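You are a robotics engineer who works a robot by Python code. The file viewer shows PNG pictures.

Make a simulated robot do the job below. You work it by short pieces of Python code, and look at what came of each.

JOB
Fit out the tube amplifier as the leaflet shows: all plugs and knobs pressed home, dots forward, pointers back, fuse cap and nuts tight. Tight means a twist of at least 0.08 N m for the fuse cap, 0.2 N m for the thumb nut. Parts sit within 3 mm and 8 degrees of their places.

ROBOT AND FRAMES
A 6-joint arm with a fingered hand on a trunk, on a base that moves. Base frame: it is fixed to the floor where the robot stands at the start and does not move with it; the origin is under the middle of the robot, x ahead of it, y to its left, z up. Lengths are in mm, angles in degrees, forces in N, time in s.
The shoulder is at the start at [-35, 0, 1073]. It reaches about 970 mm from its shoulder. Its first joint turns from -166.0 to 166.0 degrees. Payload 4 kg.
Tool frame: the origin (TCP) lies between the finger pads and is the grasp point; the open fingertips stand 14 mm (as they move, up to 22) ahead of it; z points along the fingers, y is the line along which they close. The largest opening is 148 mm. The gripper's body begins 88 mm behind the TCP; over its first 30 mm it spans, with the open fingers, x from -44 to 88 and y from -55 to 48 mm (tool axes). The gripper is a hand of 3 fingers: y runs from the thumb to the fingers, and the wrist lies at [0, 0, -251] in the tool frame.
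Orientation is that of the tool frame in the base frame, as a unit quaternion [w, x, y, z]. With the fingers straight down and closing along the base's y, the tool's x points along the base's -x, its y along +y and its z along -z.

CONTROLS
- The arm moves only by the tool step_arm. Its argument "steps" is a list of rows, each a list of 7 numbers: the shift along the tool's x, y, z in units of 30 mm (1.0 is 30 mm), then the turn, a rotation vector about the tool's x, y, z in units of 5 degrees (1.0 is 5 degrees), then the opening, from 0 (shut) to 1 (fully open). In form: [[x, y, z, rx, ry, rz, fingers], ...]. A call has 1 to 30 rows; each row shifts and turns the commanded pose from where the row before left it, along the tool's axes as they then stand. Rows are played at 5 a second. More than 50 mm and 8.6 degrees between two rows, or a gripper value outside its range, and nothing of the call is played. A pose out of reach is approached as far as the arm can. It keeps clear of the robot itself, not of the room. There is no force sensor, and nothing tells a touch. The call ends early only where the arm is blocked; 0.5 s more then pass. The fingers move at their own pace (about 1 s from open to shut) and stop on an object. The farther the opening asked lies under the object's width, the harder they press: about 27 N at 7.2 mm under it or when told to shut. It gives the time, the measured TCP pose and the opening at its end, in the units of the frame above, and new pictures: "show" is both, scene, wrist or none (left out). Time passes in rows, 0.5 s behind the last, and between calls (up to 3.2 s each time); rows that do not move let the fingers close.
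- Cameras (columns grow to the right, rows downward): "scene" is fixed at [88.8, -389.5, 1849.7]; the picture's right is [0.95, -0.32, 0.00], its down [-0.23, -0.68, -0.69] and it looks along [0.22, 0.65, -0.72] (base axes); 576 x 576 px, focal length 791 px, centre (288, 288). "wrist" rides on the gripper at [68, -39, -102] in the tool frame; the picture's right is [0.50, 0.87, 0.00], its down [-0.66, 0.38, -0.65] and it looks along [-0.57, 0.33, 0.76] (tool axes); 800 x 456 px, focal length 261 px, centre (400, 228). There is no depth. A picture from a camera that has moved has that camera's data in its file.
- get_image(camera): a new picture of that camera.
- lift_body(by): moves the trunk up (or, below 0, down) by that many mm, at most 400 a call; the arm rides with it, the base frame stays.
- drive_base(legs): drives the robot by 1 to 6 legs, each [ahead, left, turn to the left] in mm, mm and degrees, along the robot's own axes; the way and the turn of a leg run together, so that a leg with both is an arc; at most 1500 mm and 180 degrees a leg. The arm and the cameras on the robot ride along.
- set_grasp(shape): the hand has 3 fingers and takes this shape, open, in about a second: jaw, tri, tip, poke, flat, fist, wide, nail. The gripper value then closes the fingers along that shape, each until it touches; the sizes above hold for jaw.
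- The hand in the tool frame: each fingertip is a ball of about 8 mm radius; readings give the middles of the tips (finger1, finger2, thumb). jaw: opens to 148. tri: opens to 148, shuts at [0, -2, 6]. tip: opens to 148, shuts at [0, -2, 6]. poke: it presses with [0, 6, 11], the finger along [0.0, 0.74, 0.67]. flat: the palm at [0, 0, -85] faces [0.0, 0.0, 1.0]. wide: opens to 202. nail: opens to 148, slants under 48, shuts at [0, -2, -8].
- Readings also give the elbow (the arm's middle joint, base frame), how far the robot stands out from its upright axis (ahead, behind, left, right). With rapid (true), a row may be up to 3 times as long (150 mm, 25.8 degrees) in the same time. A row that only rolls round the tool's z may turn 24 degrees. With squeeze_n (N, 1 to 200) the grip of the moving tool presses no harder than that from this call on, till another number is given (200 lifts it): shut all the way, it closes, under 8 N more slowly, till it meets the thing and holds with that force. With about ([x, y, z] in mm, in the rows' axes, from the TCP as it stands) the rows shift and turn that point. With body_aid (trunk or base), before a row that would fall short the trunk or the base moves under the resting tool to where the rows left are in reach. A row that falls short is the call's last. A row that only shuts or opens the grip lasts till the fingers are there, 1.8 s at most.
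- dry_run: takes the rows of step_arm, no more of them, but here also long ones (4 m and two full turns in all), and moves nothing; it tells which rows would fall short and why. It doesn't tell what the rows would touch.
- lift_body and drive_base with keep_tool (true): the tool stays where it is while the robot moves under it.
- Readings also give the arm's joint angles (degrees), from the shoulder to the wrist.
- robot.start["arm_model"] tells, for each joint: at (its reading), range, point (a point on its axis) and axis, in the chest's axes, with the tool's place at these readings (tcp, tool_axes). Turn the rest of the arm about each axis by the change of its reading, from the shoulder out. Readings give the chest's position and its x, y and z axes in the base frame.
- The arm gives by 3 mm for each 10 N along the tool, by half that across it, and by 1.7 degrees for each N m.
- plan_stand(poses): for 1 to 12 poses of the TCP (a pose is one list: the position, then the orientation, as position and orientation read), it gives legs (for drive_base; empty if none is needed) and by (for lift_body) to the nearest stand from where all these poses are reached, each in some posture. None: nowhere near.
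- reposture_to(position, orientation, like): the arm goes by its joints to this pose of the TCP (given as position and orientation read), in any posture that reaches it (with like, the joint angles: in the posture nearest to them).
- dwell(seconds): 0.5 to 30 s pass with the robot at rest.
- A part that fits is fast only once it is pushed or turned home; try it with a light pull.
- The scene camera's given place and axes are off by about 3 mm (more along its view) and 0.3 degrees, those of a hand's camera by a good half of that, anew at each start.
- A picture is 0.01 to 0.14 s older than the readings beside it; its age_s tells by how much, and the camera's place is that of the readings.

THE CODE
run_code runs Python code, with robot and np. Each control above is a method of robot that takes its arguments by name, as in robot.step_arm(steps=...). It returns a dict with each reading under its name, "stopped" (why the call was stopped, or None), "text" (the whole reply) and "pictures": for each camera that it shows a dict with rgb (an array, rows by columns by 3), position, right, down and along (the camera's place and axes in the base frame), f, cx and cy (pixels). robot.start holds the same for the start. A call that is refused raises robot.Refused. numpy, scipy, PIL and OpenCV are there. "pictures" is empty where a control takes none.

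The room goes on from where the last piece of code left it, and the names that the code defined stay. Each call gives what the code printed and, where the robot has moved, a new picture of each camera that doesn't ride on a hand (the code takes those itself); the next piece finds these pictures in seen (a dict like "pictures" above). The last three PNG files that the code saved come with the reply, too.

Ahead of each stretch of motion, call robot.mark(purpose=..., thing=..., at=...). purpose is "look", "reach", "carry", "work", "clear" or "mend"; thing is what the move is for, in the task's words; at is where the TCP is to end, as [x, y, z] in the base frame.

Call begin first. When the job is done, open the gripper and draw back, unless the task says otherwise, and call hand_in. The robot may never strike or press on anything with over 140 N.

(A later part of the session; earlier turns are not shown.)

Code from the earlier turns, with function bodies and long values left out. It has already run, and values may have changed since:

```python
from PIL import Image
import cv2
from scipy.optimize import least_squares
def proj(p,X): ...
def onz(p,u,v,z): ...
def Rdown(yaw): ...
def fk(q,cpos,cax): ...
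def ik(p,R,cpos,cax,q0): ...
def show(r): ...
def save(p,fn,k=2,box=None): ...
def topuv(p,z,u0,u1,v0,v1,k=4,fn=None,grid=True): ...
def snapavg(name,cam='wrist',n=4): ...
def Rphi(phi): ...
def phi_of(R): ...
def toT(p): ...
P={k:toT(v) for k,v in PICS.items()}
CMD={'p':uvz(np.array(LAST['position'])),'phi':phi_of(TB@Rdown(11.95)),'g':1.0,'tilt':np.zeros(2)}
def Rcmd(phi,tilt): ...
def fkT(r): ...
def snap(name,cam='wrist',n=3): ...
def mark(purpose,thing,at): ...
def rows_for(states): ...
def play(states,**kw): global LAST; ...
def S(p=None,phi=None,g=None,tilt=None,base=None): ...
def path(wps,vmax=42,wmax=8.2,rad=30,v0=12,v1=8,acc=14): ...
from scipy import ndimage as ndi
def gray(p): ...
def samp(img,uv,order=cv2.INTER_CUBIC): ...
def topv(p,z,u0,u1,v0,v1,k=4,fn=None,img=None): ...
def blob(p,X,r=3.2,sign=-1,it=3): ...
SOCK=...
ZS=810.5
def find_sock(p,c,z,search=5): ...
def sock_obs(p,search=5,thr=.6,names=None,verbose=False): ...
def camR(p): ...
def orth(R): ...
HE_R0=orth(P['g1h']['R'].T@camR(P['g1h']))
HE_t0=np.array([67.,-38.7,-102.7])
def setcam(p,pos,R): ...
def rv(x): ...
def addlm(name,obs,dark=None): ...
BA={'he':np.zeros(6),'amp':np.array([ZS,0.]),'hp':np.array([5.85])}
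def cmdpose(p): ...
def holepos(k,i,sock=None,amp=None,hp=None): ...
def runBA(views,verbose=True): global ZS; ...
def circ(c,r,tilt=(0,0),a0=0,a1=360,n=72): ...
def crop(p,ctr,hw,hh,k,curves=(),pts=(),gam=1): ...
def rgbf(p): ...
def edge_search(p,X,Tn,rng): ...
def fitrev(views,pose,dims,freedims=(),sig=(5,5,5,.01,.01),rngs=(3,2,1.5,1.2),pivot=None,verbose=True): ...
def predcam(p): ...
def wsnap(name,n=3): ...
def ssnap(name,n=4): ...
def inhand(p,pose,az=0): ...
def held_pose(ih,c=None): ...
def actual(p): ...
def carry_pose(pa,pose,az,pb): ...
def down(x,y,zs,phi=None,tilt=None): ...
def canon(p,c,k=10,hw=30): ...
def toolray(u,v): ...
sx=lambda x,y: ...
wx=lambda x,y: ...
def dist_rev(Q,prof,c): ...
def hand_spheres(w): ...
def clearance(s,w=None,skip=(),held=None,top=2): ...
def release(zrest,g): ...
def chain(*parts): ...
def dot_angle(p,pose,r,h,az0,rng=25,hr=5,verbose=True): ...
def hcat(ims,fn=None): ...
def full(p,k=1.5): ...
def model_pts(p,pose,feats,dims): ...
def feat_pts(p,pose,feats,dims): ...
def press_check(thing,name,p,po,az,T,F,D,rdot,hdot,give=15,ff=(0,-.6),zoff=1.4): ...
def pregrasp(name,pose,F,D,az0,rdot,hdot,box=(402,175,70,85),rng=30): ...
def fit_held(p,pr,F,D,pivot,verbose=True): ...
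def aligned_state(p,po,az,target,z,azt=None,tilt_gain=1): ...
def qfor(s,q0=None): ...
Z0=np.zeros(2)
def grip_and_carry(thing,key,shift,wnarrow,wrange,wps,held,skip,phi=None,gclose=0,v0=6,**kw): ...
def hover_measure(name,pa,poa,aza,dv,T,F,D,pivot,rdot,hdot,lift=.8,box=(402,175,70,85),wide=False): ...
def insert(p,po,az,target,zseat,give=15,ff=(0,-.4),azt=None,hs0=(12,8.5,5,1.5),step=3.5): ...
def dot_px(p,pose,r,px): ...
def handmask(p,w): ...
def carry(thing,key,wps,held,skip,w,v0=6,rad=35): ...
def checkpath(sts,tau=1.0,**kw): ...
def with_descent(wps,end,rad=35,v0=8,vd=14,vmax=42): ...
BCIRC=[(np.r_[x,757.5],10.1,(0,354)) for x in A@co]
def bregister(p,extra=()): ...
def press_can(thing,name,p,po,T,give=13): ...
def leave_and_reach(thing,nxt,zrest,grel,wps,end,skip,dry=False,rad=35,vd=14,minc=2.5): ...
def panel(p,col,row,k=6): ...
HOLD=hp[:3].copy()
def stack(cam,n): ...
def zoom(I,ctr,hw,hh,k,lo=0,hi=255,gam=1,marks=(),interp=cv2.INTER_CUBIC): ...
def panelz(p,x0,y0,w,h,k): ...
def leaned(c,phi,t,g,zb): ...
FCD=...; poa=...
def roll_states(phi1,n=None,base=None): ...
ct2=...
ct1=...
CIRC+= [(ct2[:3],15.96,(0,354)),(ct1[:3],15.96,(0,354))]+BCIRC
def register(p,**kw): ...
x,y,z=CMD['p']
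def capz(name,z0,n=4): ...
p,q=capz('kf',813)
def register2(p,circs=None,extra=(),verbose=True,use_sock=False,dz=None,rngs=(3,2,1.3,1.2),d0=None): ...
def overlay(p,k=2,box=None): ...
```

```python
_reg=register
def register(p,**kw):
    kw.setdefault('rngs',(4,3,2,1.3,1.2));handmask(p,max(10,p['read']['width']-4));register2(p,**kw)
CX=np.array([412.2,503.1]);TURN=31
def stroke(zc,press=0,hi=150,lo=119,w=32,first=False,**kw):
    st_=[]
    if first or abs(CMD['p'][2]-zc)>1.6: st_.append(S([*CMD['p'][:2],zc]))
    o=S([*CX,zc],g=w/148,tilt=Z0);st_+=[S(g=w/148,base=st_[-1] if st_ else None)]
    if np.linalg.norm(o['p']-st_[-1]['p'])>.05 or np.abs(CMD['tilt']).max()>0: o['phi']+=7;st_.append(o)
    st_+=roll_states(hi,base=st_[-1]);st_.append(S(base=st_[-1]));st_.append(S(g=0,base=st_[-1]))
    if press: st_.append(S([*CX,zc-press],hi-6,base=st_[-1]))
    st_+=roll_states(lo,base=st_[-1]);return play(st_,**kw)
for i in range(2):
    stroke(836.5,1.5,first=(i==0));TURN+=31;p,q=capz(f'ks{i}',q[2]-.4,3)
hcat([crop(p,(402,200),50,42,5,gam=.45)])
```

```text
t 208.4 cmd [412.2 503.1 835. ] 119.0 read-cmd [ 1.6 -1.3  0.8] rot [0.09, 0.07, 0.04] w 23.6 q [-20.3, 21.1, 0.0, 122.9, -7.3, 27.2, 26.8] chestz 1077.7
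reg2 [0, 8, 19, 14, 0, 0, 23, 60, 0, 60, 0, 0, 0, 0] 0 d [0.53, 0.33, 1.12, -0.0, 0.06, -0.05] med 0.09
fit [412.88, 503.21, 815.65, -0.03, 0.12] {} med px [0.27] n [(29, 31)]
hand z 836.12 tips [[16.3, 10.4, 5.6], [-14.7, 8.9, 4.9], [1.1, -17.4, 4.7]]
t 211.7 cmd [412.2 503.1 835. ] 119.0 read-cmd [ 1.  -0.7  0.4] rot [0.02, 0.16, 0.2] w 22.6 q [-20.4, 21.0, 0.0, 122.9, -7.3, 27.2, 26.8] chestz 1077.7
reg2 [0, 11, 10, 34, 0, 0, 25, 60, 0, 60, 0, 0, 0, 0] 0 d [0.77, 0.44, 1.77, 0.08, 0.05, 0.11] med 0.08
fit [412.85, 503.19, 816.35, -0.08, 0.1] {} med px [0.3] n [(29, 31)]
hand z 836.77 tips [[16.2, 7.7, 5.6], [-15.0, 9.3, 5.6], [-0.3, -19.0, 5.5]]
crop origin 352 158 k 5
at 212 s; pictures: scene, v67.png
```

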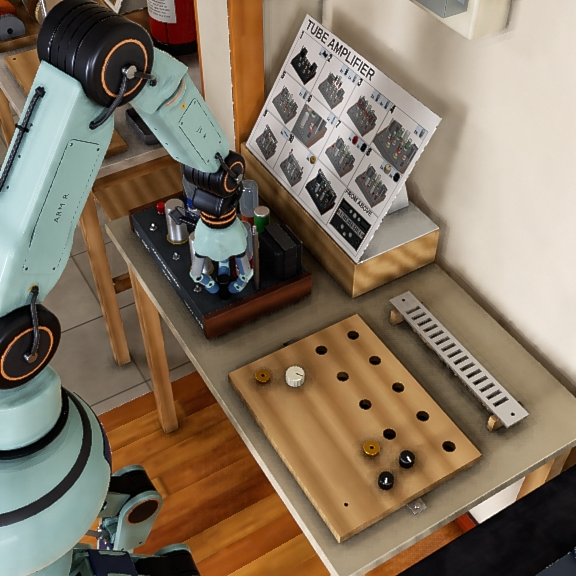

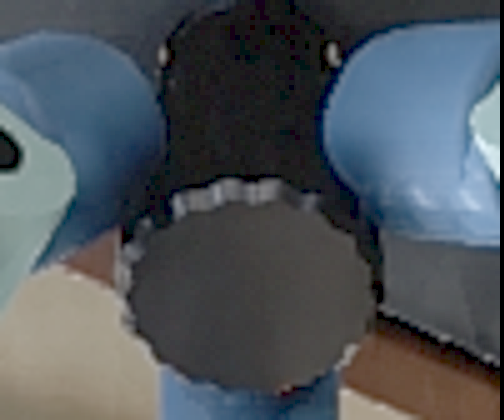

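```python
def fkz(r): return fkT(r)[0][2]-r['chest position'][2]+1077.7+.5
def capz(name,z0,n=3,p=None):
    p=p or wsnap(name,n);register(p,d0=np.array([.7,.4,fkz(p['read'])-p['cmd']['p'][2],.05,0,.05]),verbose=False)
    q,_=fitrev([(p,[('c','rt','H',90,270)])],[*HOLD[:2],z0,0,0],FCD,sig=(.3,.3,5,.5,.5),rngs=(4,2,1.5,1.2),verbose=False)
    tp=p['tips'];tw=np.degrees(np.arctan2(tp[:,1],tp[:,0]))-[30,150,-90]
    print(name,'turn',TURN,'cap z',round(q[2],2),'hand z',round(actual(p)[0][2],2),'d',np.round(p['d'],2).tolist(),'n',len(p['used']),'tip twist',round(tw.mean(),1));return p,q
for n in('kf','ks0','ks1'): capz(n,816.3,p=P[n])
for i in range(2,4):
    stroke(836,3);TURN+=31;p,q=capz(f'ks{i}',q[2]-.3)
```

```text
kf turn 93 cap z 816.75 hand z 838.3 d [0.8, 0.64, 6.38, 0.11, -0.17, 0.04] n 197 tip twist -0.4
ks0 turn 93 cap z 815.59 hand z 836.12 d [0.52, 0.34, 1.12, -0.0, 0.05, -0.05] n 184 tip twist 1.7
ks1 turn 93 cap z 816.34 hand z 836.8 d [0.75, 0.44, 1.8, 0.08, 0.05, 0.12] n 199 tip twist -2.4
t 215.0 cmd [412.2 503.1 833. ] 119.0 read-cmd [ 1.2 -0.2  3.1] rot [-0.02, -0.16, 0.04] w 23.7 q [-20.3, 21.1, 0.0, 122.9, -7.4, 26.9, 26.9] chestz 1077.7
ks2 turn 124 cap z 816.36 hand z 835.77 d [1.13, 0.16, 2.77, 0.11, -0.09, 0.08] n 193 tip twist -1.6
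t 218.3 cmd [412.2 503.1 833. ] 119.0 read-cmd [1.2 0.1 1.5] rot [0.02, 0.16, 0.2] w 22.8 q [-20.3, 21.2, 0.0, 122.9, -7.3, 27.1, 26.8] chestz 1077.7
ks3 turn 155 cap z 816.26 hand z 835.74 d [0.44, -0.11, 2.74, 0.1, 0.05, 0.27] n 194 tip twist -1.0
at 218 s; pictures: scene
```

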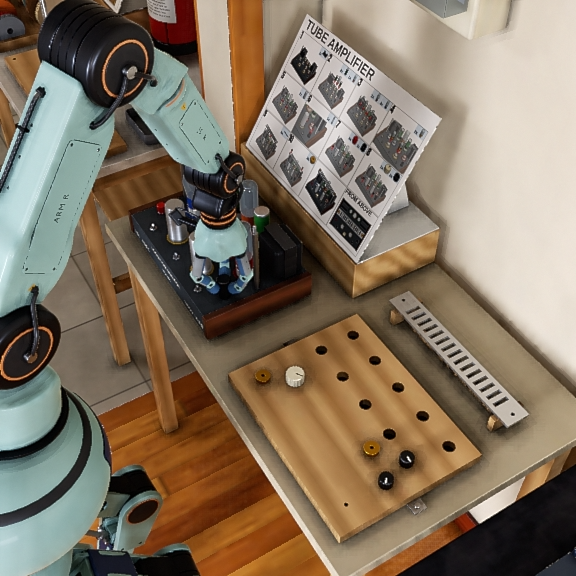

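```python
for i in range(4,8):
    stroke(835,2.5);TURN+=31;p,q=capz(f'ks{i}',q[2]-.2)
    if p['d'][5]>.5: break
```

```text
t 221.5 cmd [412.2 503.1 832.5] 119.0 read-cmd [ 1.2 -1.6  2.1] rot [0.0, 0.0, 0.04] w 23.5 q [-20.3, 21.2, 0.0, 123.0, -7.4, 26.8, 27.0] chestz 1077.7
ks4 turn 186 cap z 816.22 hand z 835.05 d [0.62, -0.04, 2.55, 0.1, -0.04, 0.12] n 192 tip twist -2.0
t 225.2 cmd [412.2 503.1 832.5] 119.0 read-cmd [ 2.3 -0.7  3.4] rot [-0.02, -0.16, 0.36] w 23.3 q [-20.3, 21.2, 0.0, 123.0, -7.5, 26.8, 26.7] chestz 1077.7
ks5 turn 217 cap z 816.26 hand z 835.44 d [1.14, -0.12, 2.94, 0.11, -0.14, 0.47] n 196 tip twist -1.1
t 228.7 cmd [412.2 503.1 832.5] 119.0 read-cmd [ 0.5 -1.   1.7] rot [-0.09, -0.07, 0.2] w 23.0 q [-20.3, 21.2, 0.0, 123.1, -7.5, 26.8, 27.0] chestz 1077.7
ks6 turn 248 cap z 815.68 hand z 835.14 d [0.39, -0.51, 2.64, 0.1, -0.09, 0.44] n 194 tip twist -0.6
t 232.1 cmd [412.2 503.1 832.5] 119.0 read-cmd [ 0.8 -1.   1.4] rot [-0.09, -0.07, 0.04] w 23.2 q [-20.3, 21.2, 0.0, 123.1, -7.6, 26.7, 27.2] chestz 1077.7
ks7 turn 279 cap z 815.8 hand z 834.83 d [0.59, -0.43, 2.33, 0.07, -0.12, 0.02] n 192 tip twist 0.3
at 232 s; pictures: scene
```

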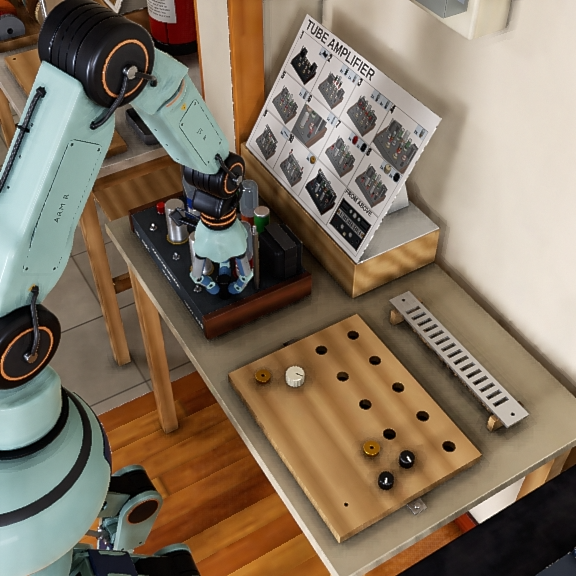

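```python
def ribs(p,c,H,r0=12.5,a0=70,a1=290,dr=2):
    az=np.degrees(np.arctan2(*(p['position']-c)[1::-1]));a=np.radians(az+np.arange(a0,a1,1.));rr=np.arange(r0-dr,r0+dr,.1);A,Rr=np.meshgrid(a,rr)
    I=samp(rgbf(p),proj(p,np.stack([c[0]+Rr*np.cos(A),c[1]+Rr*np.sin(A),0*A+c[2]+H],-1))).mean(2);return a,I
def phase(p,c,H,Ns,**kw):
    a,I=ribs(p,c,H,**kw);x=I[12:32].mean(0);x=x-ndi.gaussian_filter1d(x,8,mode='nearest');x/=ndi.gaussian_filter1d(np.abs(x),10)+1
    return [(N,round(float(abs((x*np.exp(1j*N*a)).mean())),2),round(float(np.degrees(np.angle((x*np.exp(1j*N*a)).mean()))/N%(360/N)),1)) for N in Ns]
print(phase(P['ka'],poa[:3],FCD['H'],range(14,25)))
strips=[]
for n,z in(('kf',816.7),('ks0',815.6),('ks1',816.3),('ks2',816.36),('ks3',816.26),('ks4',816.2),('ks5',816.26),('ks6',815.7),('ks7',815.8)):
    c=np.r_[412.85,503.2,z];print(n,phase(P[n],c,FCD['H'],(16,18,20)));strips.append(cv2.resize(ribs(P[n],c,FCD['H'],a0=-60,a1=300)[1],None,fx=4,fy=2))
hcat([np.dstack([np.clip(np.vstack(strips)*1.5,0,255).astype(np.uint8)]*3)])
```

```text
[(14, 0.13, 2.5), (15, 0.24, 4.9), (16, 0.22, 3.5), (17, 0.03, 4.1), (18, 0.29, 14.3), (19, 0.15, 13.8), (20, 0.23, 8.2), (21, 0.1, 10.4), (22, 0.29, 0.9), (23, 0.25, 2.6), (24, 0.06, 1.4)]
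kf [(16, 0.13, 2.4), (18, 0.32, 6.7), (20, 0.28, 12.4)]
ks0 [(16, 0.19, 20.9), (18, 0.21, 3.3), (20, 0.23, 9.1)]
ks1 [(16, 0.12, 14.9), (18, 0.26, 18.9), (20, 0.22, 5.3)]
ks2 [(16, 0.3, 5.4), (18, 0.21, 10.8), (20, 0.21, 0.5)]
ks3 [(16, 0.16, 17.3), (18, 0.21, 18.8), (20, 0.15, 9.6)]
ks4 [(16, 0.07, 8.0), (18, 0.19, 12.0), (20, 0.29, 1.1)]
ks5 [(16, 0.25, 22.2), (18, 0.22, 0.1), (20, 0.27, 9.1)]
ks6 [(16, 0.34, 9.4), (18, 0.04, 18.2), (20, 0.26, 0.1)]
ks7 [(16, 0.38, 1.6), (18, 0.24, 6.3), (20, 0.19, 12.8)]
at 232 s; pictures: v68.png
```

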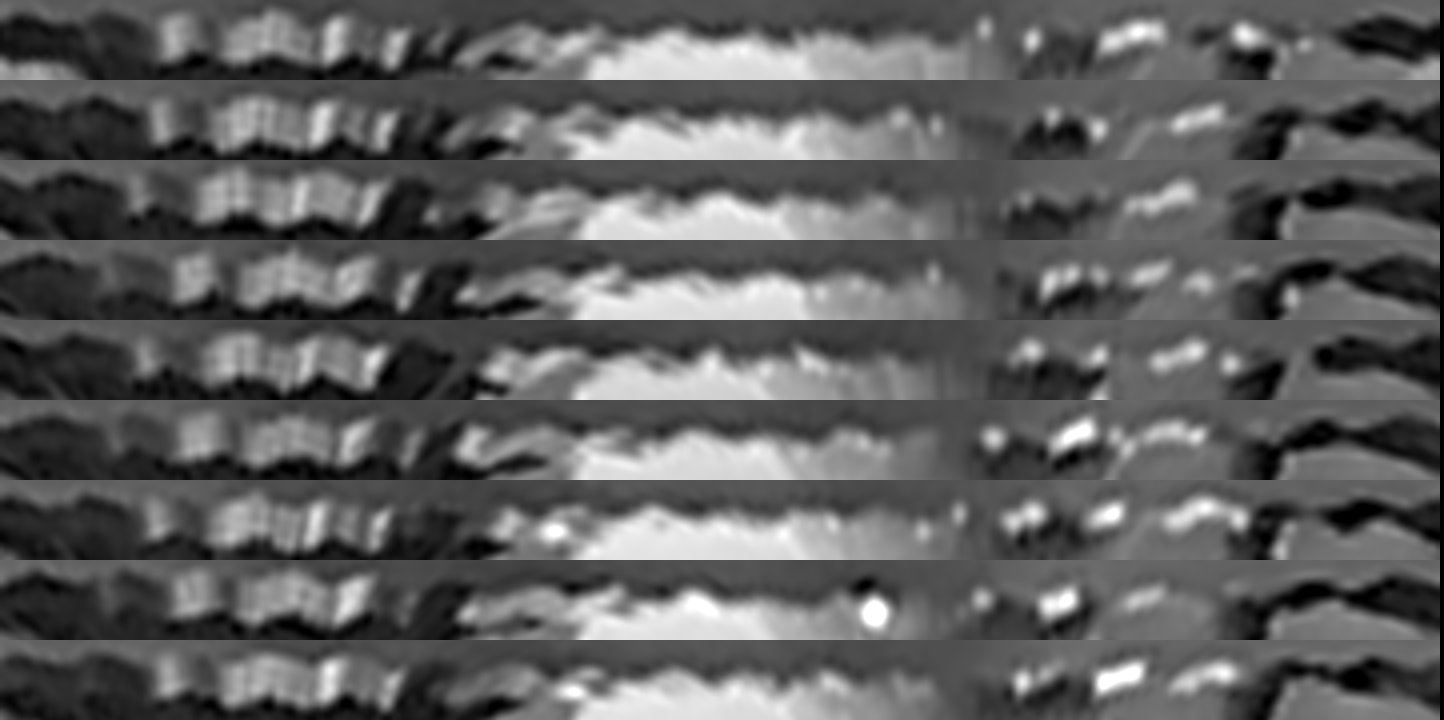

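```python
def ribphase(p,c,H,N=20,r0=12.5):
    a,I=ribs(p,c,H,r0=r0,a0=-36,a1=36);out=[]
    x=I[24:32].mean(0);x=x-ndi.gaussian_filter1d(x,9,mode='nearest');z1=(x*np.exp(1j*N*a)).mean()
    a,I=ribs(p,c,H,r0=r0,a0=95,a1=200);x=I[14:28].mean(0);x=x-ndi.gaussian_filter1d(x,9,mode='nearest');z2=(x*np.exp(1j*N*a)).mean()
    return [round(float(np.degrees(np.angle(z))/N%(360/N)),1) for z in(z1,z2)]
for i in range(8): print(ribphase(P[f'ks{i}'],np.r_[412.85,503.2,[815.6,816.3,816.36,816.26,816.2,816.26,815.7,815.8][i]],FCD['H']),end='')
prev=ribphase(p,q[:3],FCD['H'])
for i in range(8,12):
    stroke(834.5,2,hi=151,lo=118);TURN+=33;p,q=capz(f'ks{i}',q[2]-.2);ph=ribphase(p,q[:3],FCD['H']);inc=(np.array(ph)-prev+9)%18-9;prev=ph;print('phase',ph,'inc',inc)
    if p['d'][5]>.65 or np.abs(inc).max()<2: break
```

```text
[10.5, 9.4][4.1, 6.5][16.2, 0.7][6.3, 6.5][17.9, 1.1][9.4, 8.6][17.3, 17.6][12.1, 13.2]t 235.7 cmd [412.2 503.1 832.5] 118.0 read-cmd [ 1.3 -1.1  0.5] rot [0.14, -0.18, -0.18] w 22.5 q [-20.3, 21.2, 0.0, 123.1, -7.5, 26.6, 28.2] chestz 1077.7
ks8 turn 312 cap z 815.52 hand z 834.88 d [0.91, 0.23, 2.38, 0.13, -0.2, -0.03] n 184 tip twist 0.6
phase [17.2, 1.7] inc [5.  6.6]
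t 239.4 cmd [412.2 503.1 832.5] 118.0 read-cmd [ 0.8 -1.5  2.1] rot [0.07, -0.09, -0.18] w 22.5 q [-20.3, 21.1, 0.0, 123.1, -7.6, 26.7, 28.2] chestz 1077.7
ks9 turn 345 cap z 815.73 hand z 835.16 d [0.71, -0.8, 2.66, 0.08, -0.16, 0.1] n 177 tip twist -1.0
phase [7.3, 6.9] inc [8.1 5.2]
t 242.7 cmd [412.2 503.1 832.5] 118.0 read-cmd [ 0.4 -0.8  2.2] rot [0.05, -0.25, 0.15] w 21.2 q [-20.4, 21.1, 0.0, 123.2, -7.7, 26.6, 28.2] chestz 1077.7
ks10 turn 378 cap z 815.41 hand z 834.93 d [0.28, 0.09, 2.43, 0.07, -0.17, 0.13] n 178 tip twist -1.4
phase [16.9, 0.1] inc [-8.4 -6.8]
t 246.5 cmd [412.2 503.1 832.5] 118.0 read-cmd [ 1.3 -1.5  1.8] rot [0.05, -0.25, 0.15] w 24.3 q [-20.3, 21.2, 0.0, 123.1, -7.5, 26.6, 27.9] chestz 1077.7
ks11 turn 411 cap z 815.39 hand z 834.71 d [0.81, -0.39, 2.21, 0.11, -0.16, 0.22] n 189 tip twist -1.9
phase [6.8, 7.2] inc [7.9 7.1]
at 246 s; pictures: scene
```

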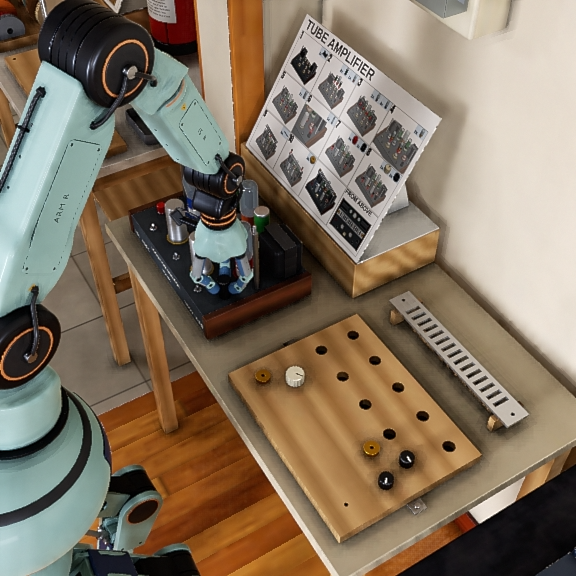

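```python
def strokes(n,zc,hi=151,lo=118,w=31,tail=()):
    st_=[];b=S()
    for i in range(n):
        b=S(g=w/148,base=b);st_.append(b)
        if abs(b['p'][2]-zc)>.05: b=S([*CX,zc],b['phi']+8,base=b);st_.append(b)
        r_=roll_states(hi,n=2,base=b);st_+=r_;b=S(g=0,base=r_[-1]);st_.append(b)
        r_=roll_states(lo,n=2,base=b);st_+=r_;b=r_[-1]
    return st_
st_=strokes(4,833.3);st_.append(S([*CX,835.8],base=st_[-1]));play(st_);TURN+=132
p,q=capz('ks12',q[2]-.4);print(ribphase(p,q[:3],FCD['H']))
```

```text
t 256.6 cmd [412.2 503.1 835.8] 118.0 read-cmd [ 1.4 -1.5 -1.9] rot [-0.07, 0.09, -0.18] w 22.1 q [-20.2, 21.3, 0.0, 123.0, -7.4, 26.8, 28.2] chestz 1078.6
ks12 turn 543 cap z 814.04 hand z 834.49 d [0.42, 0.4, -1.31, 0.02, 0.01, -0.19] n 170 tip twist -0.3
[8.3, 6.7]
at 257 s; pictures: scene
```

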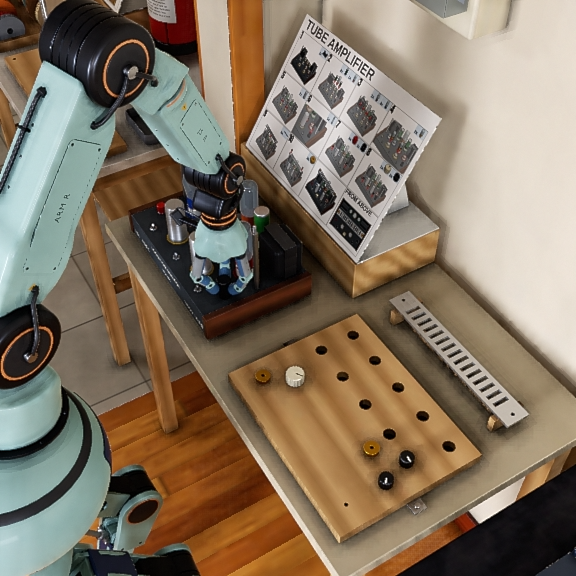

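```python
prev=ribphase(p,q[:3],FCD['H']);zp=q[2]
for i in range(13,15):
    play(strokes(3,zp+18.3));TURN+=99
    p,q=capz(f'ks{i}',zp-.9);ph=ribphase(p,q[:3],FCD['H']);print('phase',ph,'sank',round(zp-q[2],2));dzz=zp-q[2];zp=q[2]
    if p['d'][5]>.6 or dzz<.35: break
```

```text
t 265.3 cmd [412.2 503.1 832.3] 118.0 read-cmd [ 0.8 -1.5  1.3] rot [0.0, 0.0, 0.31] w 21.9 q [-20.2, 21.4, 0.0, 123.0, -7.3, 26.8, 27.6] chestz 1078.6
ks13 turn 642 cap z 813.62 hand z 833.53 d [0.25, 0.5, 1.19, 0.06, 0.05, 0.21] n 174 tip twist 1.0
phase [17.9, 15.8] sank 0.42
t 273.6 cmd [412.2 503.1 831.9] 118.0 read-cmd [ 0.9 -1.1  0.7] rot [-0.12, 0.34, 0.15] w 22.3 q [-20.3, 21.4, 0.0, 122.8, -7.2, 27.2, 27.7] chestz 1078.6
ks14 turn 741 cap z 814.26 hand z 834.14 d [0.64, -0.43, 2.23, 0.03, 0.27, 0.13] n 178 tip twist 0.8
phase [6.6, 4.3] sank -0.65
at 274 s; pictures: scene
```

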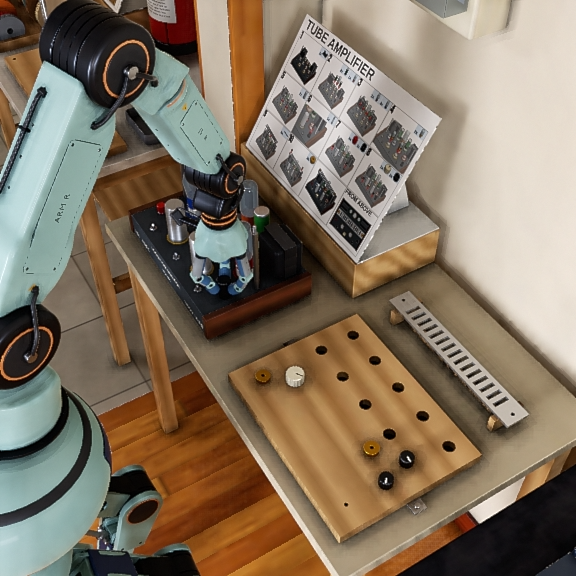

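```python
ref=P['ks11']
def track(ref,p,X,w=9,srch=5):
    a=proj(ref,X);b=proj(p,X);k=4
    g=np.arange(-w,w+.01,1/k);A,B=np.meshgrid(g,g);g2=np.arange(-w-srch,w+srch+.01,1/k);A2,B2=np.meshgrid(g2,g2)
    T_=samp(rgbf(ref).mean(2),np.stack([A+a[0],B+a[1]],-1));I=samp(rgbf(p).mean(2),np.stack([A2+b[0],B2+b[1]],-1))
    M=cv2.matchTemplate(I,T_,cv2.TM_CCOEFF_NORMED);i,j=np.unravel_index(M.argmax(),M.shape)
    if not(0<i<M.shape[0]-1 and 0<j<M.shape[1]-1): return b,0
    dj=.5*(M[i,j-1]-M[i,j+1])/(M[i,j-1]-2*M[i,j]+M[i,j+1]);di=.5*(M[i-1,j]-M[i+1,j])/(M[i-1,j]-2*M[i,j]+M[i+1,j])
    return b+np.array([j+dj,i+di])/k-srch,M.max()
FE=[(onz(ref,*proj(ref,[378,542,796.5]),796.5),14),(onz(ref,299,162,794.5),8),(onz(ref,292,177,797),8),(onz(ref,*proj(ref,[438,298,776]),776),12),(np.r_[SOCK['gR']+[-14.3,0],ZS+8],10),(np.r_[SOCK['r2']+[-20,9],795],10)]
def capz2(n):
    p=P[n];ex=[]
    for X,w in FE:
        px,sc=track(ref,p,X,w)
        if sc>.8: ex+=[(X,px)]*2
    register(p,extra=ex,d0=p['d'].copy(),verbose=False,rngs=(2,1.3,1.2))
    X=[('c','rt','H',90,270),('c','rn','Hn',-30,30)]
    q,_=fitrev([(p,X[:1])],[412.85,503.2,815,0,0],FCD,sig=(.01,.01,5,.01,.01),rngs=(4,2,1.5,1.2),verbose=False)
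    q2,_=fitrev([(p,X[:1])],q,FCD,sig=(1,1,5,.01,.01),rngs=(1.5,1.2),verbose=False)
    print(n,len(ex)//2,'d',np.round(p['d'],2).tolist(),'z',round(q[2],2),'free fit',np.round(q2[:3],2).tolist());return q
for n in['kf']+[f'ks{i}' for i in range(15)]: capz2(n)
hcat([np.vstack([crop(P[n],(402,205),36,34,5,gam=.45) for n in r_]) for r_ in(('kf','ks11'),('ks3','ks12'),('ks7','ks13'),('ks9','ks14'))])
```

```text
kf 6 d [0.75, 0.63, 6.5, 0.12, -0.17, 0.07] z 816.87 free fit [412.9, 503.25, 816.89]
ks0 6 d [0.85, -0.34, 1.21, 0.07, 0.12, -0.02] z 816.51 free fit [412.78, 503.57, 816.97]
ks1 6 d [0.73, 0.5, 1.91, 0.1, 0.05, 0.16] z 816.43 free fit [412.93, 503.23, 816.4]
ks2 6 d [1.18, 0.19, 2.72, 0.11, -0.06, 0.1] z 816.29 free fit [413.07, 503.11, 816.19]
ks3 6 d [0.43, -0.12, 2.73, 0.1, 0.07, 0.26] z 816.24 free fit [412.92, 503.24, 816.24]
ks4 6 d [0.61, -0.05, 2.51, 0.09, -0.02, 0.11] z 816.2 free fit [412.94, 503.37, 816.29]
ks5 6 d [1.14, -0.15, 2.9, 0.1, -0.11, 0.46] z 816.16 free fit [413.03, 503.21, 816.18]
ks6 6 d [0.42, -0.56, 2.53, 0.08, -0.07, 0.41] z 815.72 free fit [412.96, 502.87, 815.31]
ks7 6 d [0.58, -0.48, 2.26, 0.06, -0.12, -0.01] z 815.76 free fit [412.9, 503.18, 815.74]
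ks8 6 d [0.88, 0.26, 2.46, 0.14, -0.2, 0.0] z 815.6 free fit [412.86, 503.04, 815.41]
ks9 6 d [0.78, -0.65, 2.67, 0.05, -0.09, 0.09] z 815.62 free fit [413.13, 503.39, 815.66]
ks10 6 d [0.24, 0.13, 2.52, 0.08, -0.15, 0.17] z 815.41 free fit [412.95, 503.21, 815.44]
ks11 6 d [0.81, -0.38, 2.21, 0.11, -0.16, 0.22] z 815.4 free fit [412.99, 503.35, 815.42]
ks12 6 d [0.82, -0.37, -1.46, 0.07, 0.06, -0.15] z 814.65 free fit [413.03, 503.32, 814.71]
ks13 6 d [0.7, -0.44, 0.97, 0.07, 0.15, 0.24] z 814.48 free fit [413.15, 503.07, 814.2]
ks14 6 d [0.66, -0.41, 2.21, 0.02, 0.31, 0.15] z 814.12 free fit [413.08, 503.29, 814.13]
crop origin 366 171 k 5
crop origin 366 171 k 5
crop origin 366 171 k 5
crop origin 366 171 k 5
crop origin 366 171 k 5
crop origin 366 171 k 5
crop origin 366 171 k 5
crop origin 366 171 k 5
at 274 s; pictures: v69.png
```

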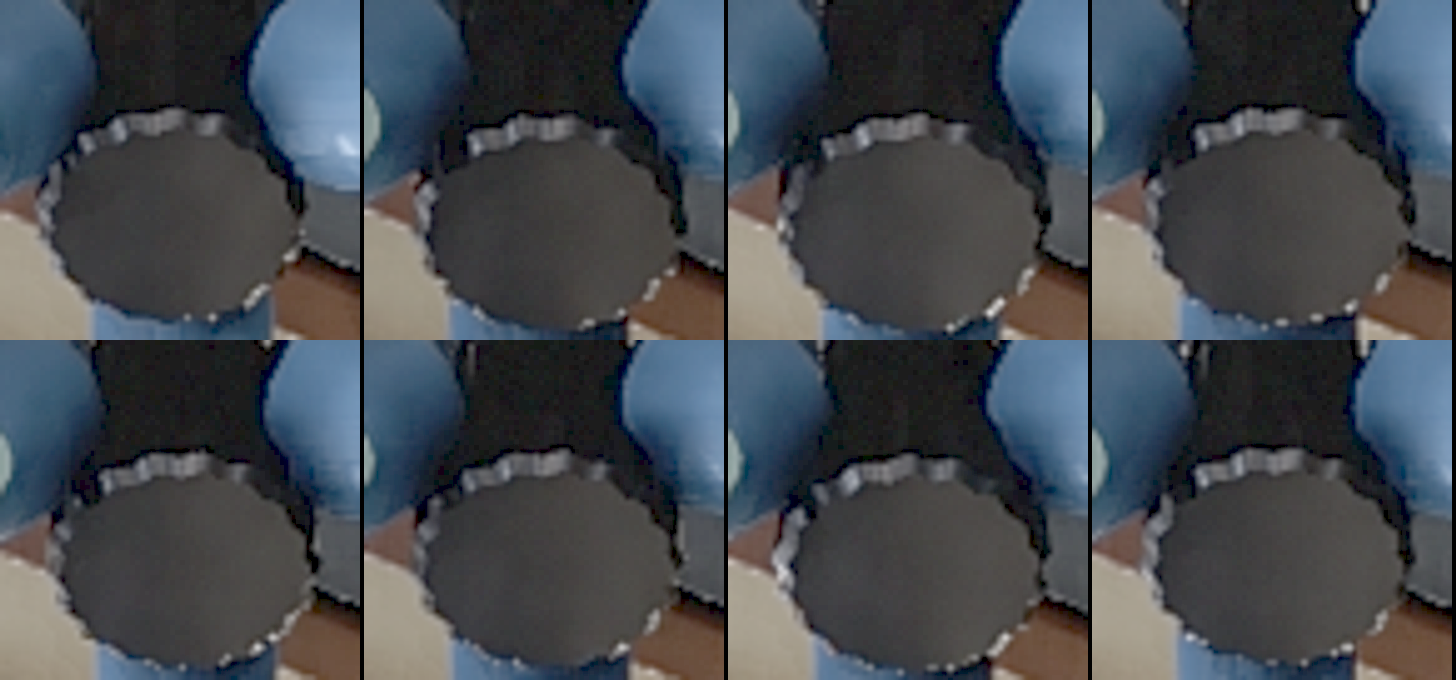

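```python
zp=814.12;prev=ribphase(P['ks14'],np.r_[412.85,503.2,zp],FCD['H']);k=15
def more(n,calls):
    global zp,prev,k,TURN,p,q
    for _ in range(calls):
        r=play(strokes(n,CMD['p'][2]));TURN+=33*n;nm=f'ks{k}';k+=1
        p,q=capz(nm,zp-.4);q=capz2(nm);ph=ribphase(p,q[:3],FCD['H']);inc=(np.array(ph)-prev+9)%18-9;dzz=zp-q[2]
        print('phase',ph,'inc',inc,'sank',round(dzz,2));prev=ph;zp=q[2]
        if p['d'][5]>.6 or dzz<.12: break
more(3,2)
```

```text
t 281.9 cmd [412.2 503.1 831.9] 118.0 read-cmd [ 2.1 -0.9  1. ] rot [-0.05, 0.25, -0.18] w 22.7 q [-20.2, 21.5, 0.0, 122.7, -7.2, 27.1, 27.9] chestz 1078.6
ks15 turn 840 cap z 812.48 hand z 834.07 d [0.88, 0.13, 2.15, 0.01, 0.14, -0.1] n 170 tip twist 1.6
ks15 6 d [1.37, -0.58, 1.98, 0.03, 0.25, -0.07] z 813.25 free fit [412.91, 502.82, 812.81]
phase [14.5, 17.2] inc [ 8.8 -6. ] sank 0.87
t 290.6 cmd [412.2 503.1 831.9] 118.0 read-cmd [ 1.9 -0.5  1.2] rot [-0.07, 0.09, 0.15] w 23.2 q [-20.3, 21.5, 0.0, 122.7, -7.3, 27.1, 27.7] chestz 1078.7
ks16 turn 939 cap z 813.48 hand z 834.03 d [1.15, -0.22, 2.12, 0.01, 0.18, 0.22] n 181 tip twist 0.7
ks16 6 d [1.13, -0.19, 2.17, 0.0, 0.22, 0.26] z 813.44 free fit [412.82, 503.53, 813.8]
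phase [8.4, 8.2] inc [-6.1 -9. ] sank -0.19
at 291 s; pictures: scene
```

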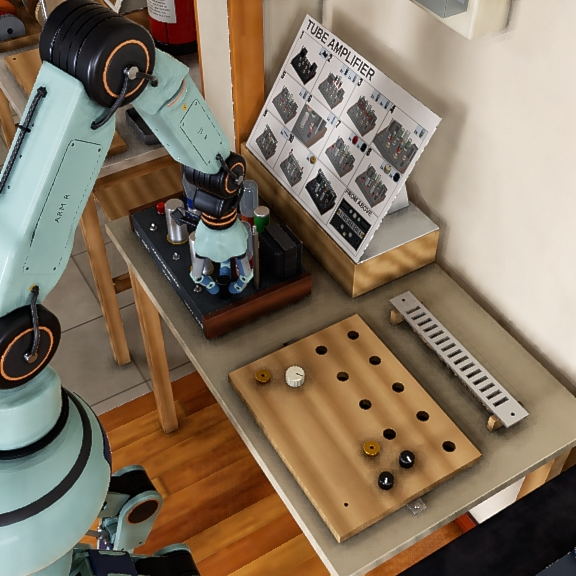

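```python
def more(n,calls,zc=None):
    global zp,prev,k,TURN,p,q
    for _ in range(calls):
        r=play(strokes(n,zc or CMD['p'][2]));TURN+=33*n;nm=f'ks{k}';k+=1
        p,q=capz(nm,zp-.4);q=capz2(nm);ph=ribphase(p,q[:3],FCD['H']);inc=(np.array(ph)-prev+9)%18-9;dzz=zp-q[2]
        print('phase',ph,'inc',inc,'sank',round(dzz,2));prev=ph;zp=q[2]
        if p['d'][5]>.55 or np.abs(inc).max()<3: break
more(3,2)
```

```text
t 298.5 cmd [412.2 503.1 831.9] 118.0 read-cmd [ 0.8 -0.7  0.9] rot [-0.16, 0.02, -0.1] w 19.6 q [-20.3, 21.5, 0.0, 123.0, -7.5, 26.7, 28.2] chestz 1078.6
ks17 turn 1038 cap z 812.82 hand z 833.21 d [0.3, 0.22, 1.3, 0.0, 0.03, -0.01] n 178 tip twist -0.2
ks17 6 d [0.26, 0.27, 1.39, 0.0, 0.07, 0.04] z 812.84 free fit [412.94, 503.14, 812.76]
phase [13.1, 15.0] inc [4.7 6.8] sank 0.6
t 305.8 cmd [412.2 503.1 831.9] 118.0 read-cmd [ 1.2 -0.3 -0.7] rot [-0.09, -0.07, -0.18] w 25.0 q [-20.3, 21.4, 0.0, 123.1, -7.8, 26.4, 28.5] chestz 1078.6
ks18 turn 1137 cap z 812.77 hand z 832.82 d [1.12, -0.31, 0.9, 0.02, -0.12, -0.11] n 178 tip twist -0.9
ks18 6 d [1.2, -0.29, 0.8, 0.02, -0.13, -0.11] z 812.57 free fit [413.12, 503.21, 812.57]
phase [16.0, 17.9] inc [2.9 2.9] sank 0.27
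at 306 s; pictures: scene
```

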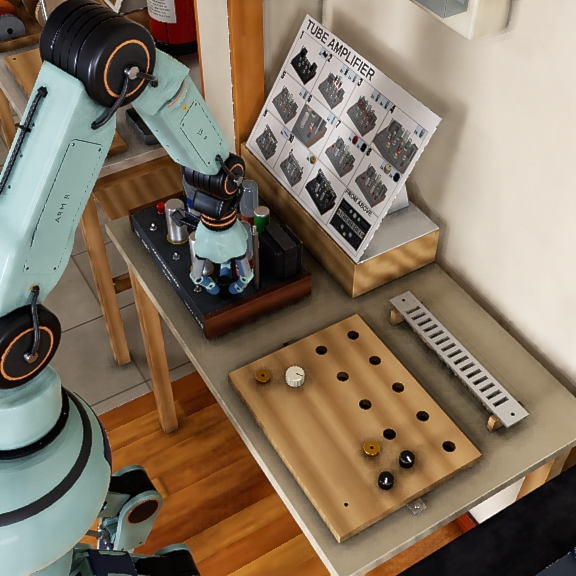

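```python
def more(n,calls,zc=None):
    global zp,prev,k,TURN,p,q
    for _ in range(calls):
        r=play(strokes(n,zc or CMD['p'][2]));TURN+=33*n;nm=f'ks{k}';k+=1
        p,q=capz(nm,zp-.4);q=capz2(nm);ph=ribphase(p,q[:3],FCD['H']);inc=(np.array(ph)-prev+9)%18-9;dzz=zp-q[2]
        print('phase',ph,'inc',inc,'sank',round(dzz,2));prev=ph;zp=q[2]
        if p['d'][5]>.5 or (np.abs(inc).max()<2.5 and dzz<.2): break
more(3,3,830.8)
```

```text
t 313.5 cmd [412.2 503.1 830.8] 118.0 read-cmd [ 1.4 -1.2  1.3] rot [0.0, 0.0, -0.01] w 23.7 q [-20.2, 21.6, 0.0, 123.0, -7.6, 26.5, 28.0] chestz 1078.6
ks19 turn 1236 cap z 812.46 hand z 832.26 d [0.88, -0.77, 1.46, 0.04, 0.03, 0.06] n 177 tip twist -3.1
ks19 6 d [0.97, -0.79, 1.31, 0.02, 0.04, 0.03] z 812.28 free fit [412.97, 503.61, 812.64]
phase [1.9, 4.3] inc [3.9 4.4] sank 0.29
t 321.3 cmd [412.2 503.1 830.8] 118.0 read-cmd [ 0.1 -1.   0. ] rot [0.0, 0.0, 0.63] w 21.0 q [-20.2, 21.7, 0.0, 123.0, -7.4, 26.6, 27.3] chestz 1078.6
ks20 turn 1335 cap z 811.46 hand z 831.6 d [0.16, 0.44, 0.8, 0.01, 0.08, 0.54] n 173 tip twist -12.6
ks20 6 d [0.51, -0.35, 0.71, 0.05, 0.16, 0.56] z 812.23 free fit [413.16, 503.06, 812.12]
phase [10.9, 11.6] inc [-9.   7.3] sank 0.05
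at 321 s; pictures: scene
```

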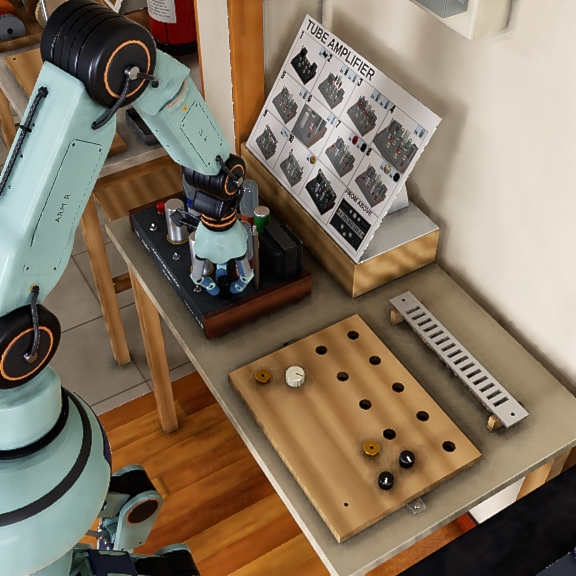

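```python
import inspect
ps=ssnap('Sk',6)
hcat([full(P['Sk'],2)])
hcat([full(P['ks20'],1.5)])
```

```text
at 321 s; pictures: v70.png, v71.png
```

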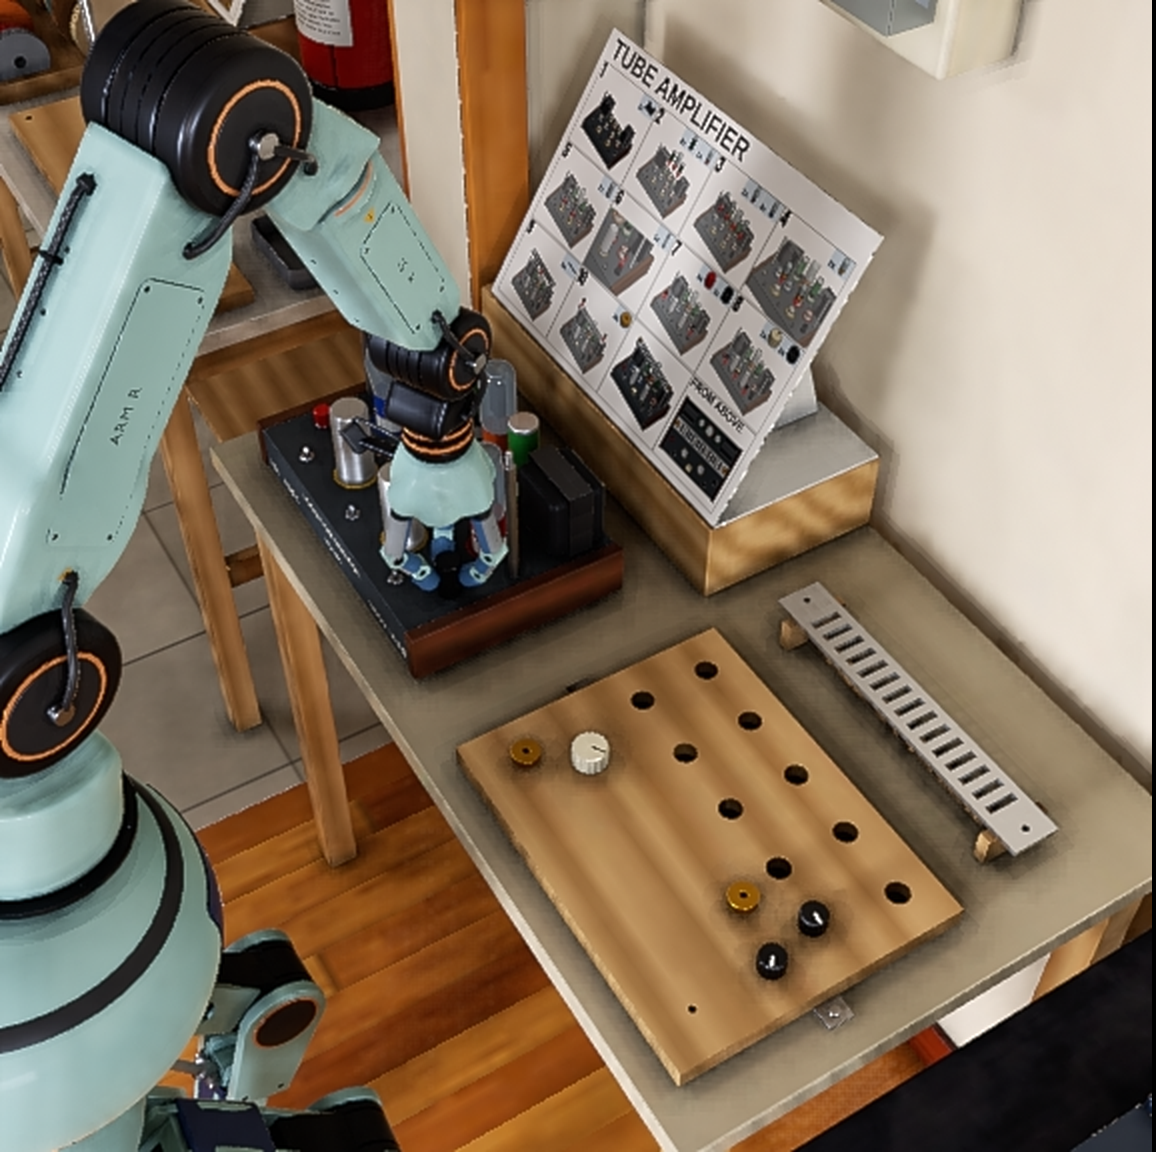

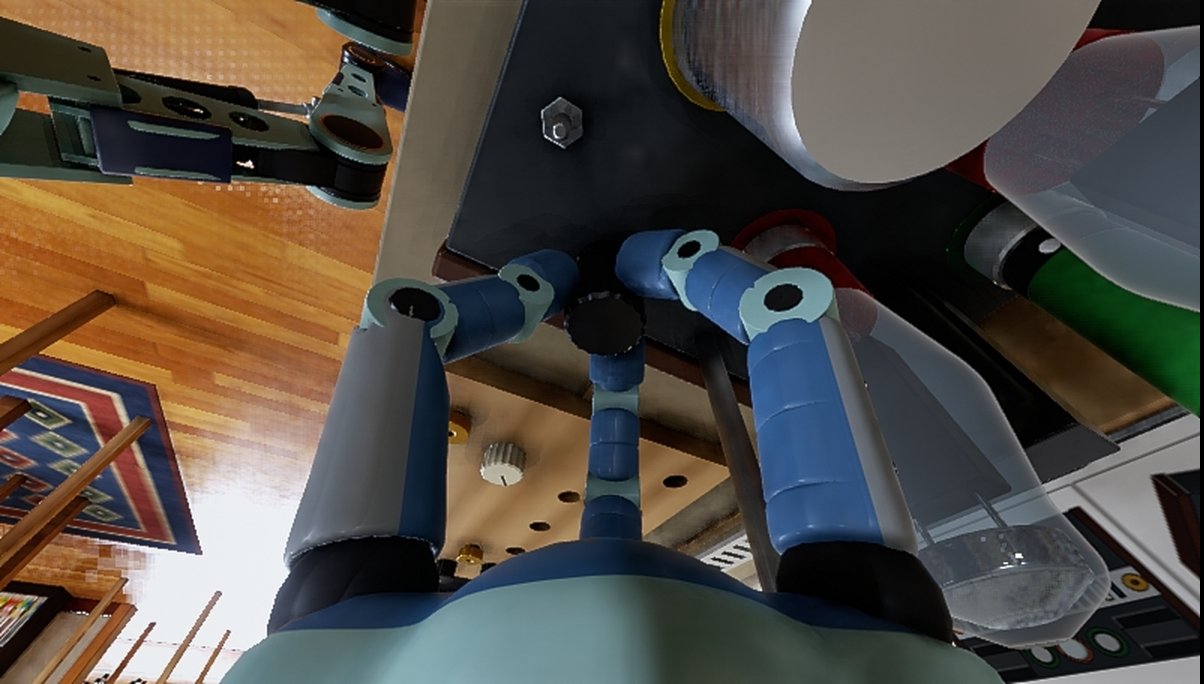

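```python
for i in range(14,21):
    p=P[f'ks{i}'];tp=np.array(p['read']['fingertips']);tw=np.degrees(np.arctan2(tp[:,1],tp[:,0]))-[30,150,-90]
    print(i,p['read']['time'],np.round(tw,1),np.round(p.get('d',[0]*6),2),p['cmd']['p'],p['cmd']['phi'])
ims=[]
for n in ['ka','ja','g1h','g1a']:
    ims.append(canon(P[n],[437.5,298.3,776.5],k=7,hw=25))
hcat(ims)
ims=[]
for n in ['fa','c1a','g2h','W0','Sk']:
    ims.append(topv(P[n],775.8,425,525,35,95,k=5))
hcat(ims)
```

```text
14 273.6 [-0.8  4.4 -1.3] [ 0.7 -0.4  2.2  0.   0.3  0.1] [412.2 503.1 831.9] 118.0
15 281.9 [-0.8  4.4  1.2] [ 1.4 -0.6  2.   0.   0.2 -0.1] [412.2 503.1 831.9] 118.0
16 290.6 [ 5.4 -4.5  1.2] [ 1.1 -0.2  2.2  0.   0.2  0.3] [412.2 503.1 831.9] 118.0
17 298.5 [ 0.1 -0.5 -0.3] [0.3 0.3 1.4 0.  0.1 0. ] [412.2 503.1 831.9] 118.0
18 305.8 [ 3.6 -6.1 -0.3] [ 1.2 -0.3  0.8  0.  -0.1 -0.1] [412.2 503.1 831.9] 118.0
19 313.5 [-3.2 -5.8 -0.3] [ 1.  -0.8  1.3  0.   0.   0. ] [412.2 503.1 830.8] 118.0
20 321.3 [-21.  -17.8   1. ] [ 0.5 -0.3  0.7  0.1  0.2  0.6] [412.2 503.1 830.8] 118.0
at 321 s; pictures: v72.png, v73.png
```

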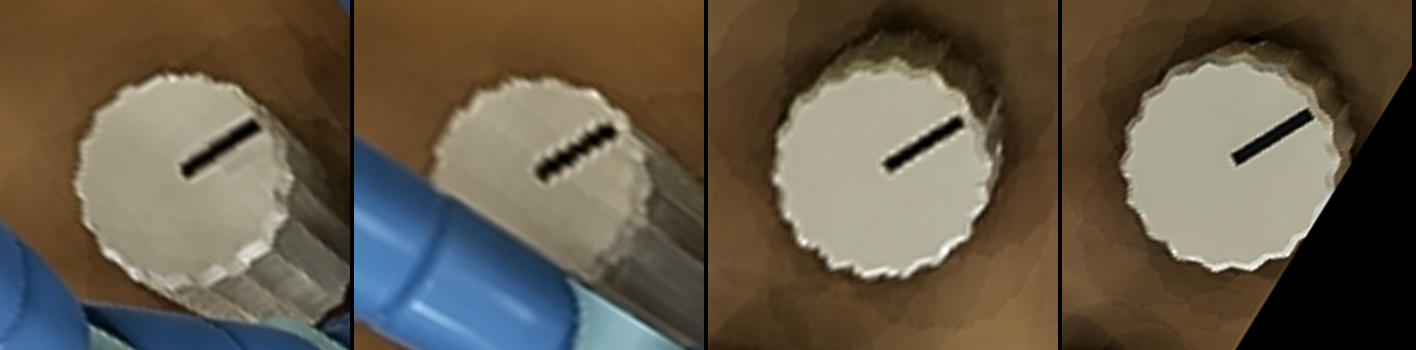

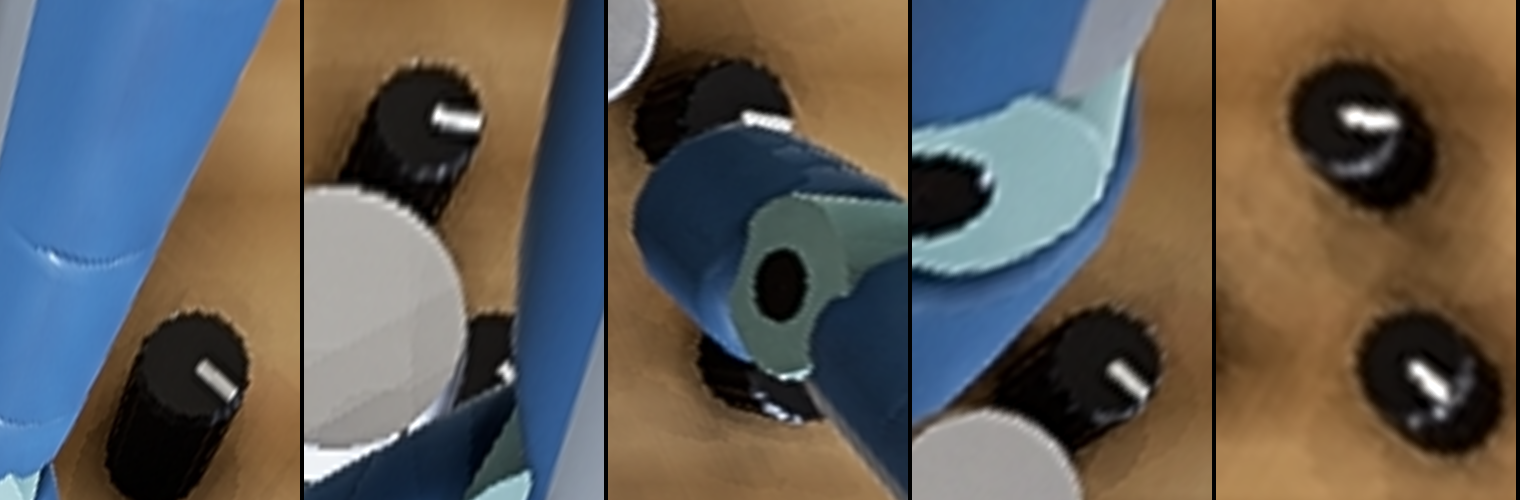

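```python
SH={'L':[378,735],'M':[380.2,639.0],'R':[377.5,541.5]}
for k_,c in SH.items():
    o=[]
    for n,p in P.items():
        if p['rgb'].shape[1]!=800: continue
        X=np.array([*c,800]);d=(X-p['position'])@p['along'];q=proj(p,X)
        if d>0 and 10<q[0]<790 and 10<q[1]<446: o.append((round(float(d)),n,'d' in p,np.round(q).astype(int).tolist()))
    print(k_,[x for x in sorted(o) if not x[1].startswith('ks') or x[1] in('ks20','ks17')][:12])
```

```text
L [(104, 'jd', True, [396, 87]), (118, 'jc', True, [400, 79]), (162, 'y2d', True, [485, 138]), (177, 'y2c', True, [477, 123]), (198, 'c1d', True, [465, 183]), (218, 'c1c', True, [459, 167]), (267, 'c1h', True, [450, 138]), (313, 'W1', True, [378, 109]), (321, 'g1a', False, [668, 380]), (321, 'g1b', False, [668, 380]), (394, 'y1a', False, [591, 421]), (395, 'W0', True, [660, 195])]
M [(143, 'c2d', True, [394, 49]), (144, 'c1d', True, [407, 49]), (144, 'y1d', True, [472, 84]), (146, 'y2d', True, [331, 85]), (159, 'y1c', True, [468, 78]), (160, 'y2c', True, [335, 79]), (163, 'c2c', True, [399, 44]), (165, 'c1c', True, [406, 43]), (211, 'c2h', True, [395, 34]), (212, 'c1h', True, [407, 36]), (269, 'g1a', False, [669, 350]), (269, 'g1b', False, [669, 350])]
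R [(120, 'ks20', True, [377, 83]), (122, 'ks17', True, [376, 84]), (124, 'ff', False, [413, 88]), (124, 'fg', True, [413, 86]), (127, 'ke', True, [375, 83]), (127, 'kf', True, [375, 83]), (128, 'kd', True, [433, 80]), (129, 'fh', True, [408, 73]), (134, 'fe', True, [410, 79]), (139, 'fd', True, [409, 75]), (139, 'y2c', True, [153, 11]), (141, 'fc', True, [408, 66])]
at 321 s; pictures: none, as the robot has not moved
```

```python
def cz(p,X,hw=20,k=8,**kw):
    q=proj(p,X);x0,y0=int(q[0]-hw),int(q[1]-hw)
    im=np.array(Image.fromarray(p['rgb']).crop((x0,y0,x0+2*hw,y0+2*hw)).resize((2*hw*k,2*hw*k),Image.BICUBIC))
    im=(255*(im/255.)**kw.get('gam',1)).astype(np.uint8)
    for c in kw.get('curves',()):
        for x in (proj(p,c)-[x0,y0])*k-.5: cv2.circle(im,(int(round(x[0])),int(round(x[1]))),1,(255,0,255),-1)
    return im
VS={'L':['jd','jc','y2d','y2c'],'M':['c2d','c1d','y1d','y2d'],'R':['ks20','fg','kd','fd']}
rows=[np.hstack([cz(P[n],[*SH[k_],800],24,7,gam=.7) for n in VS[k_]]) for k_ in 'LMR']
hcat([np.vstack(rows)])
```

```text
at 321 s; pictures: v74.png
```

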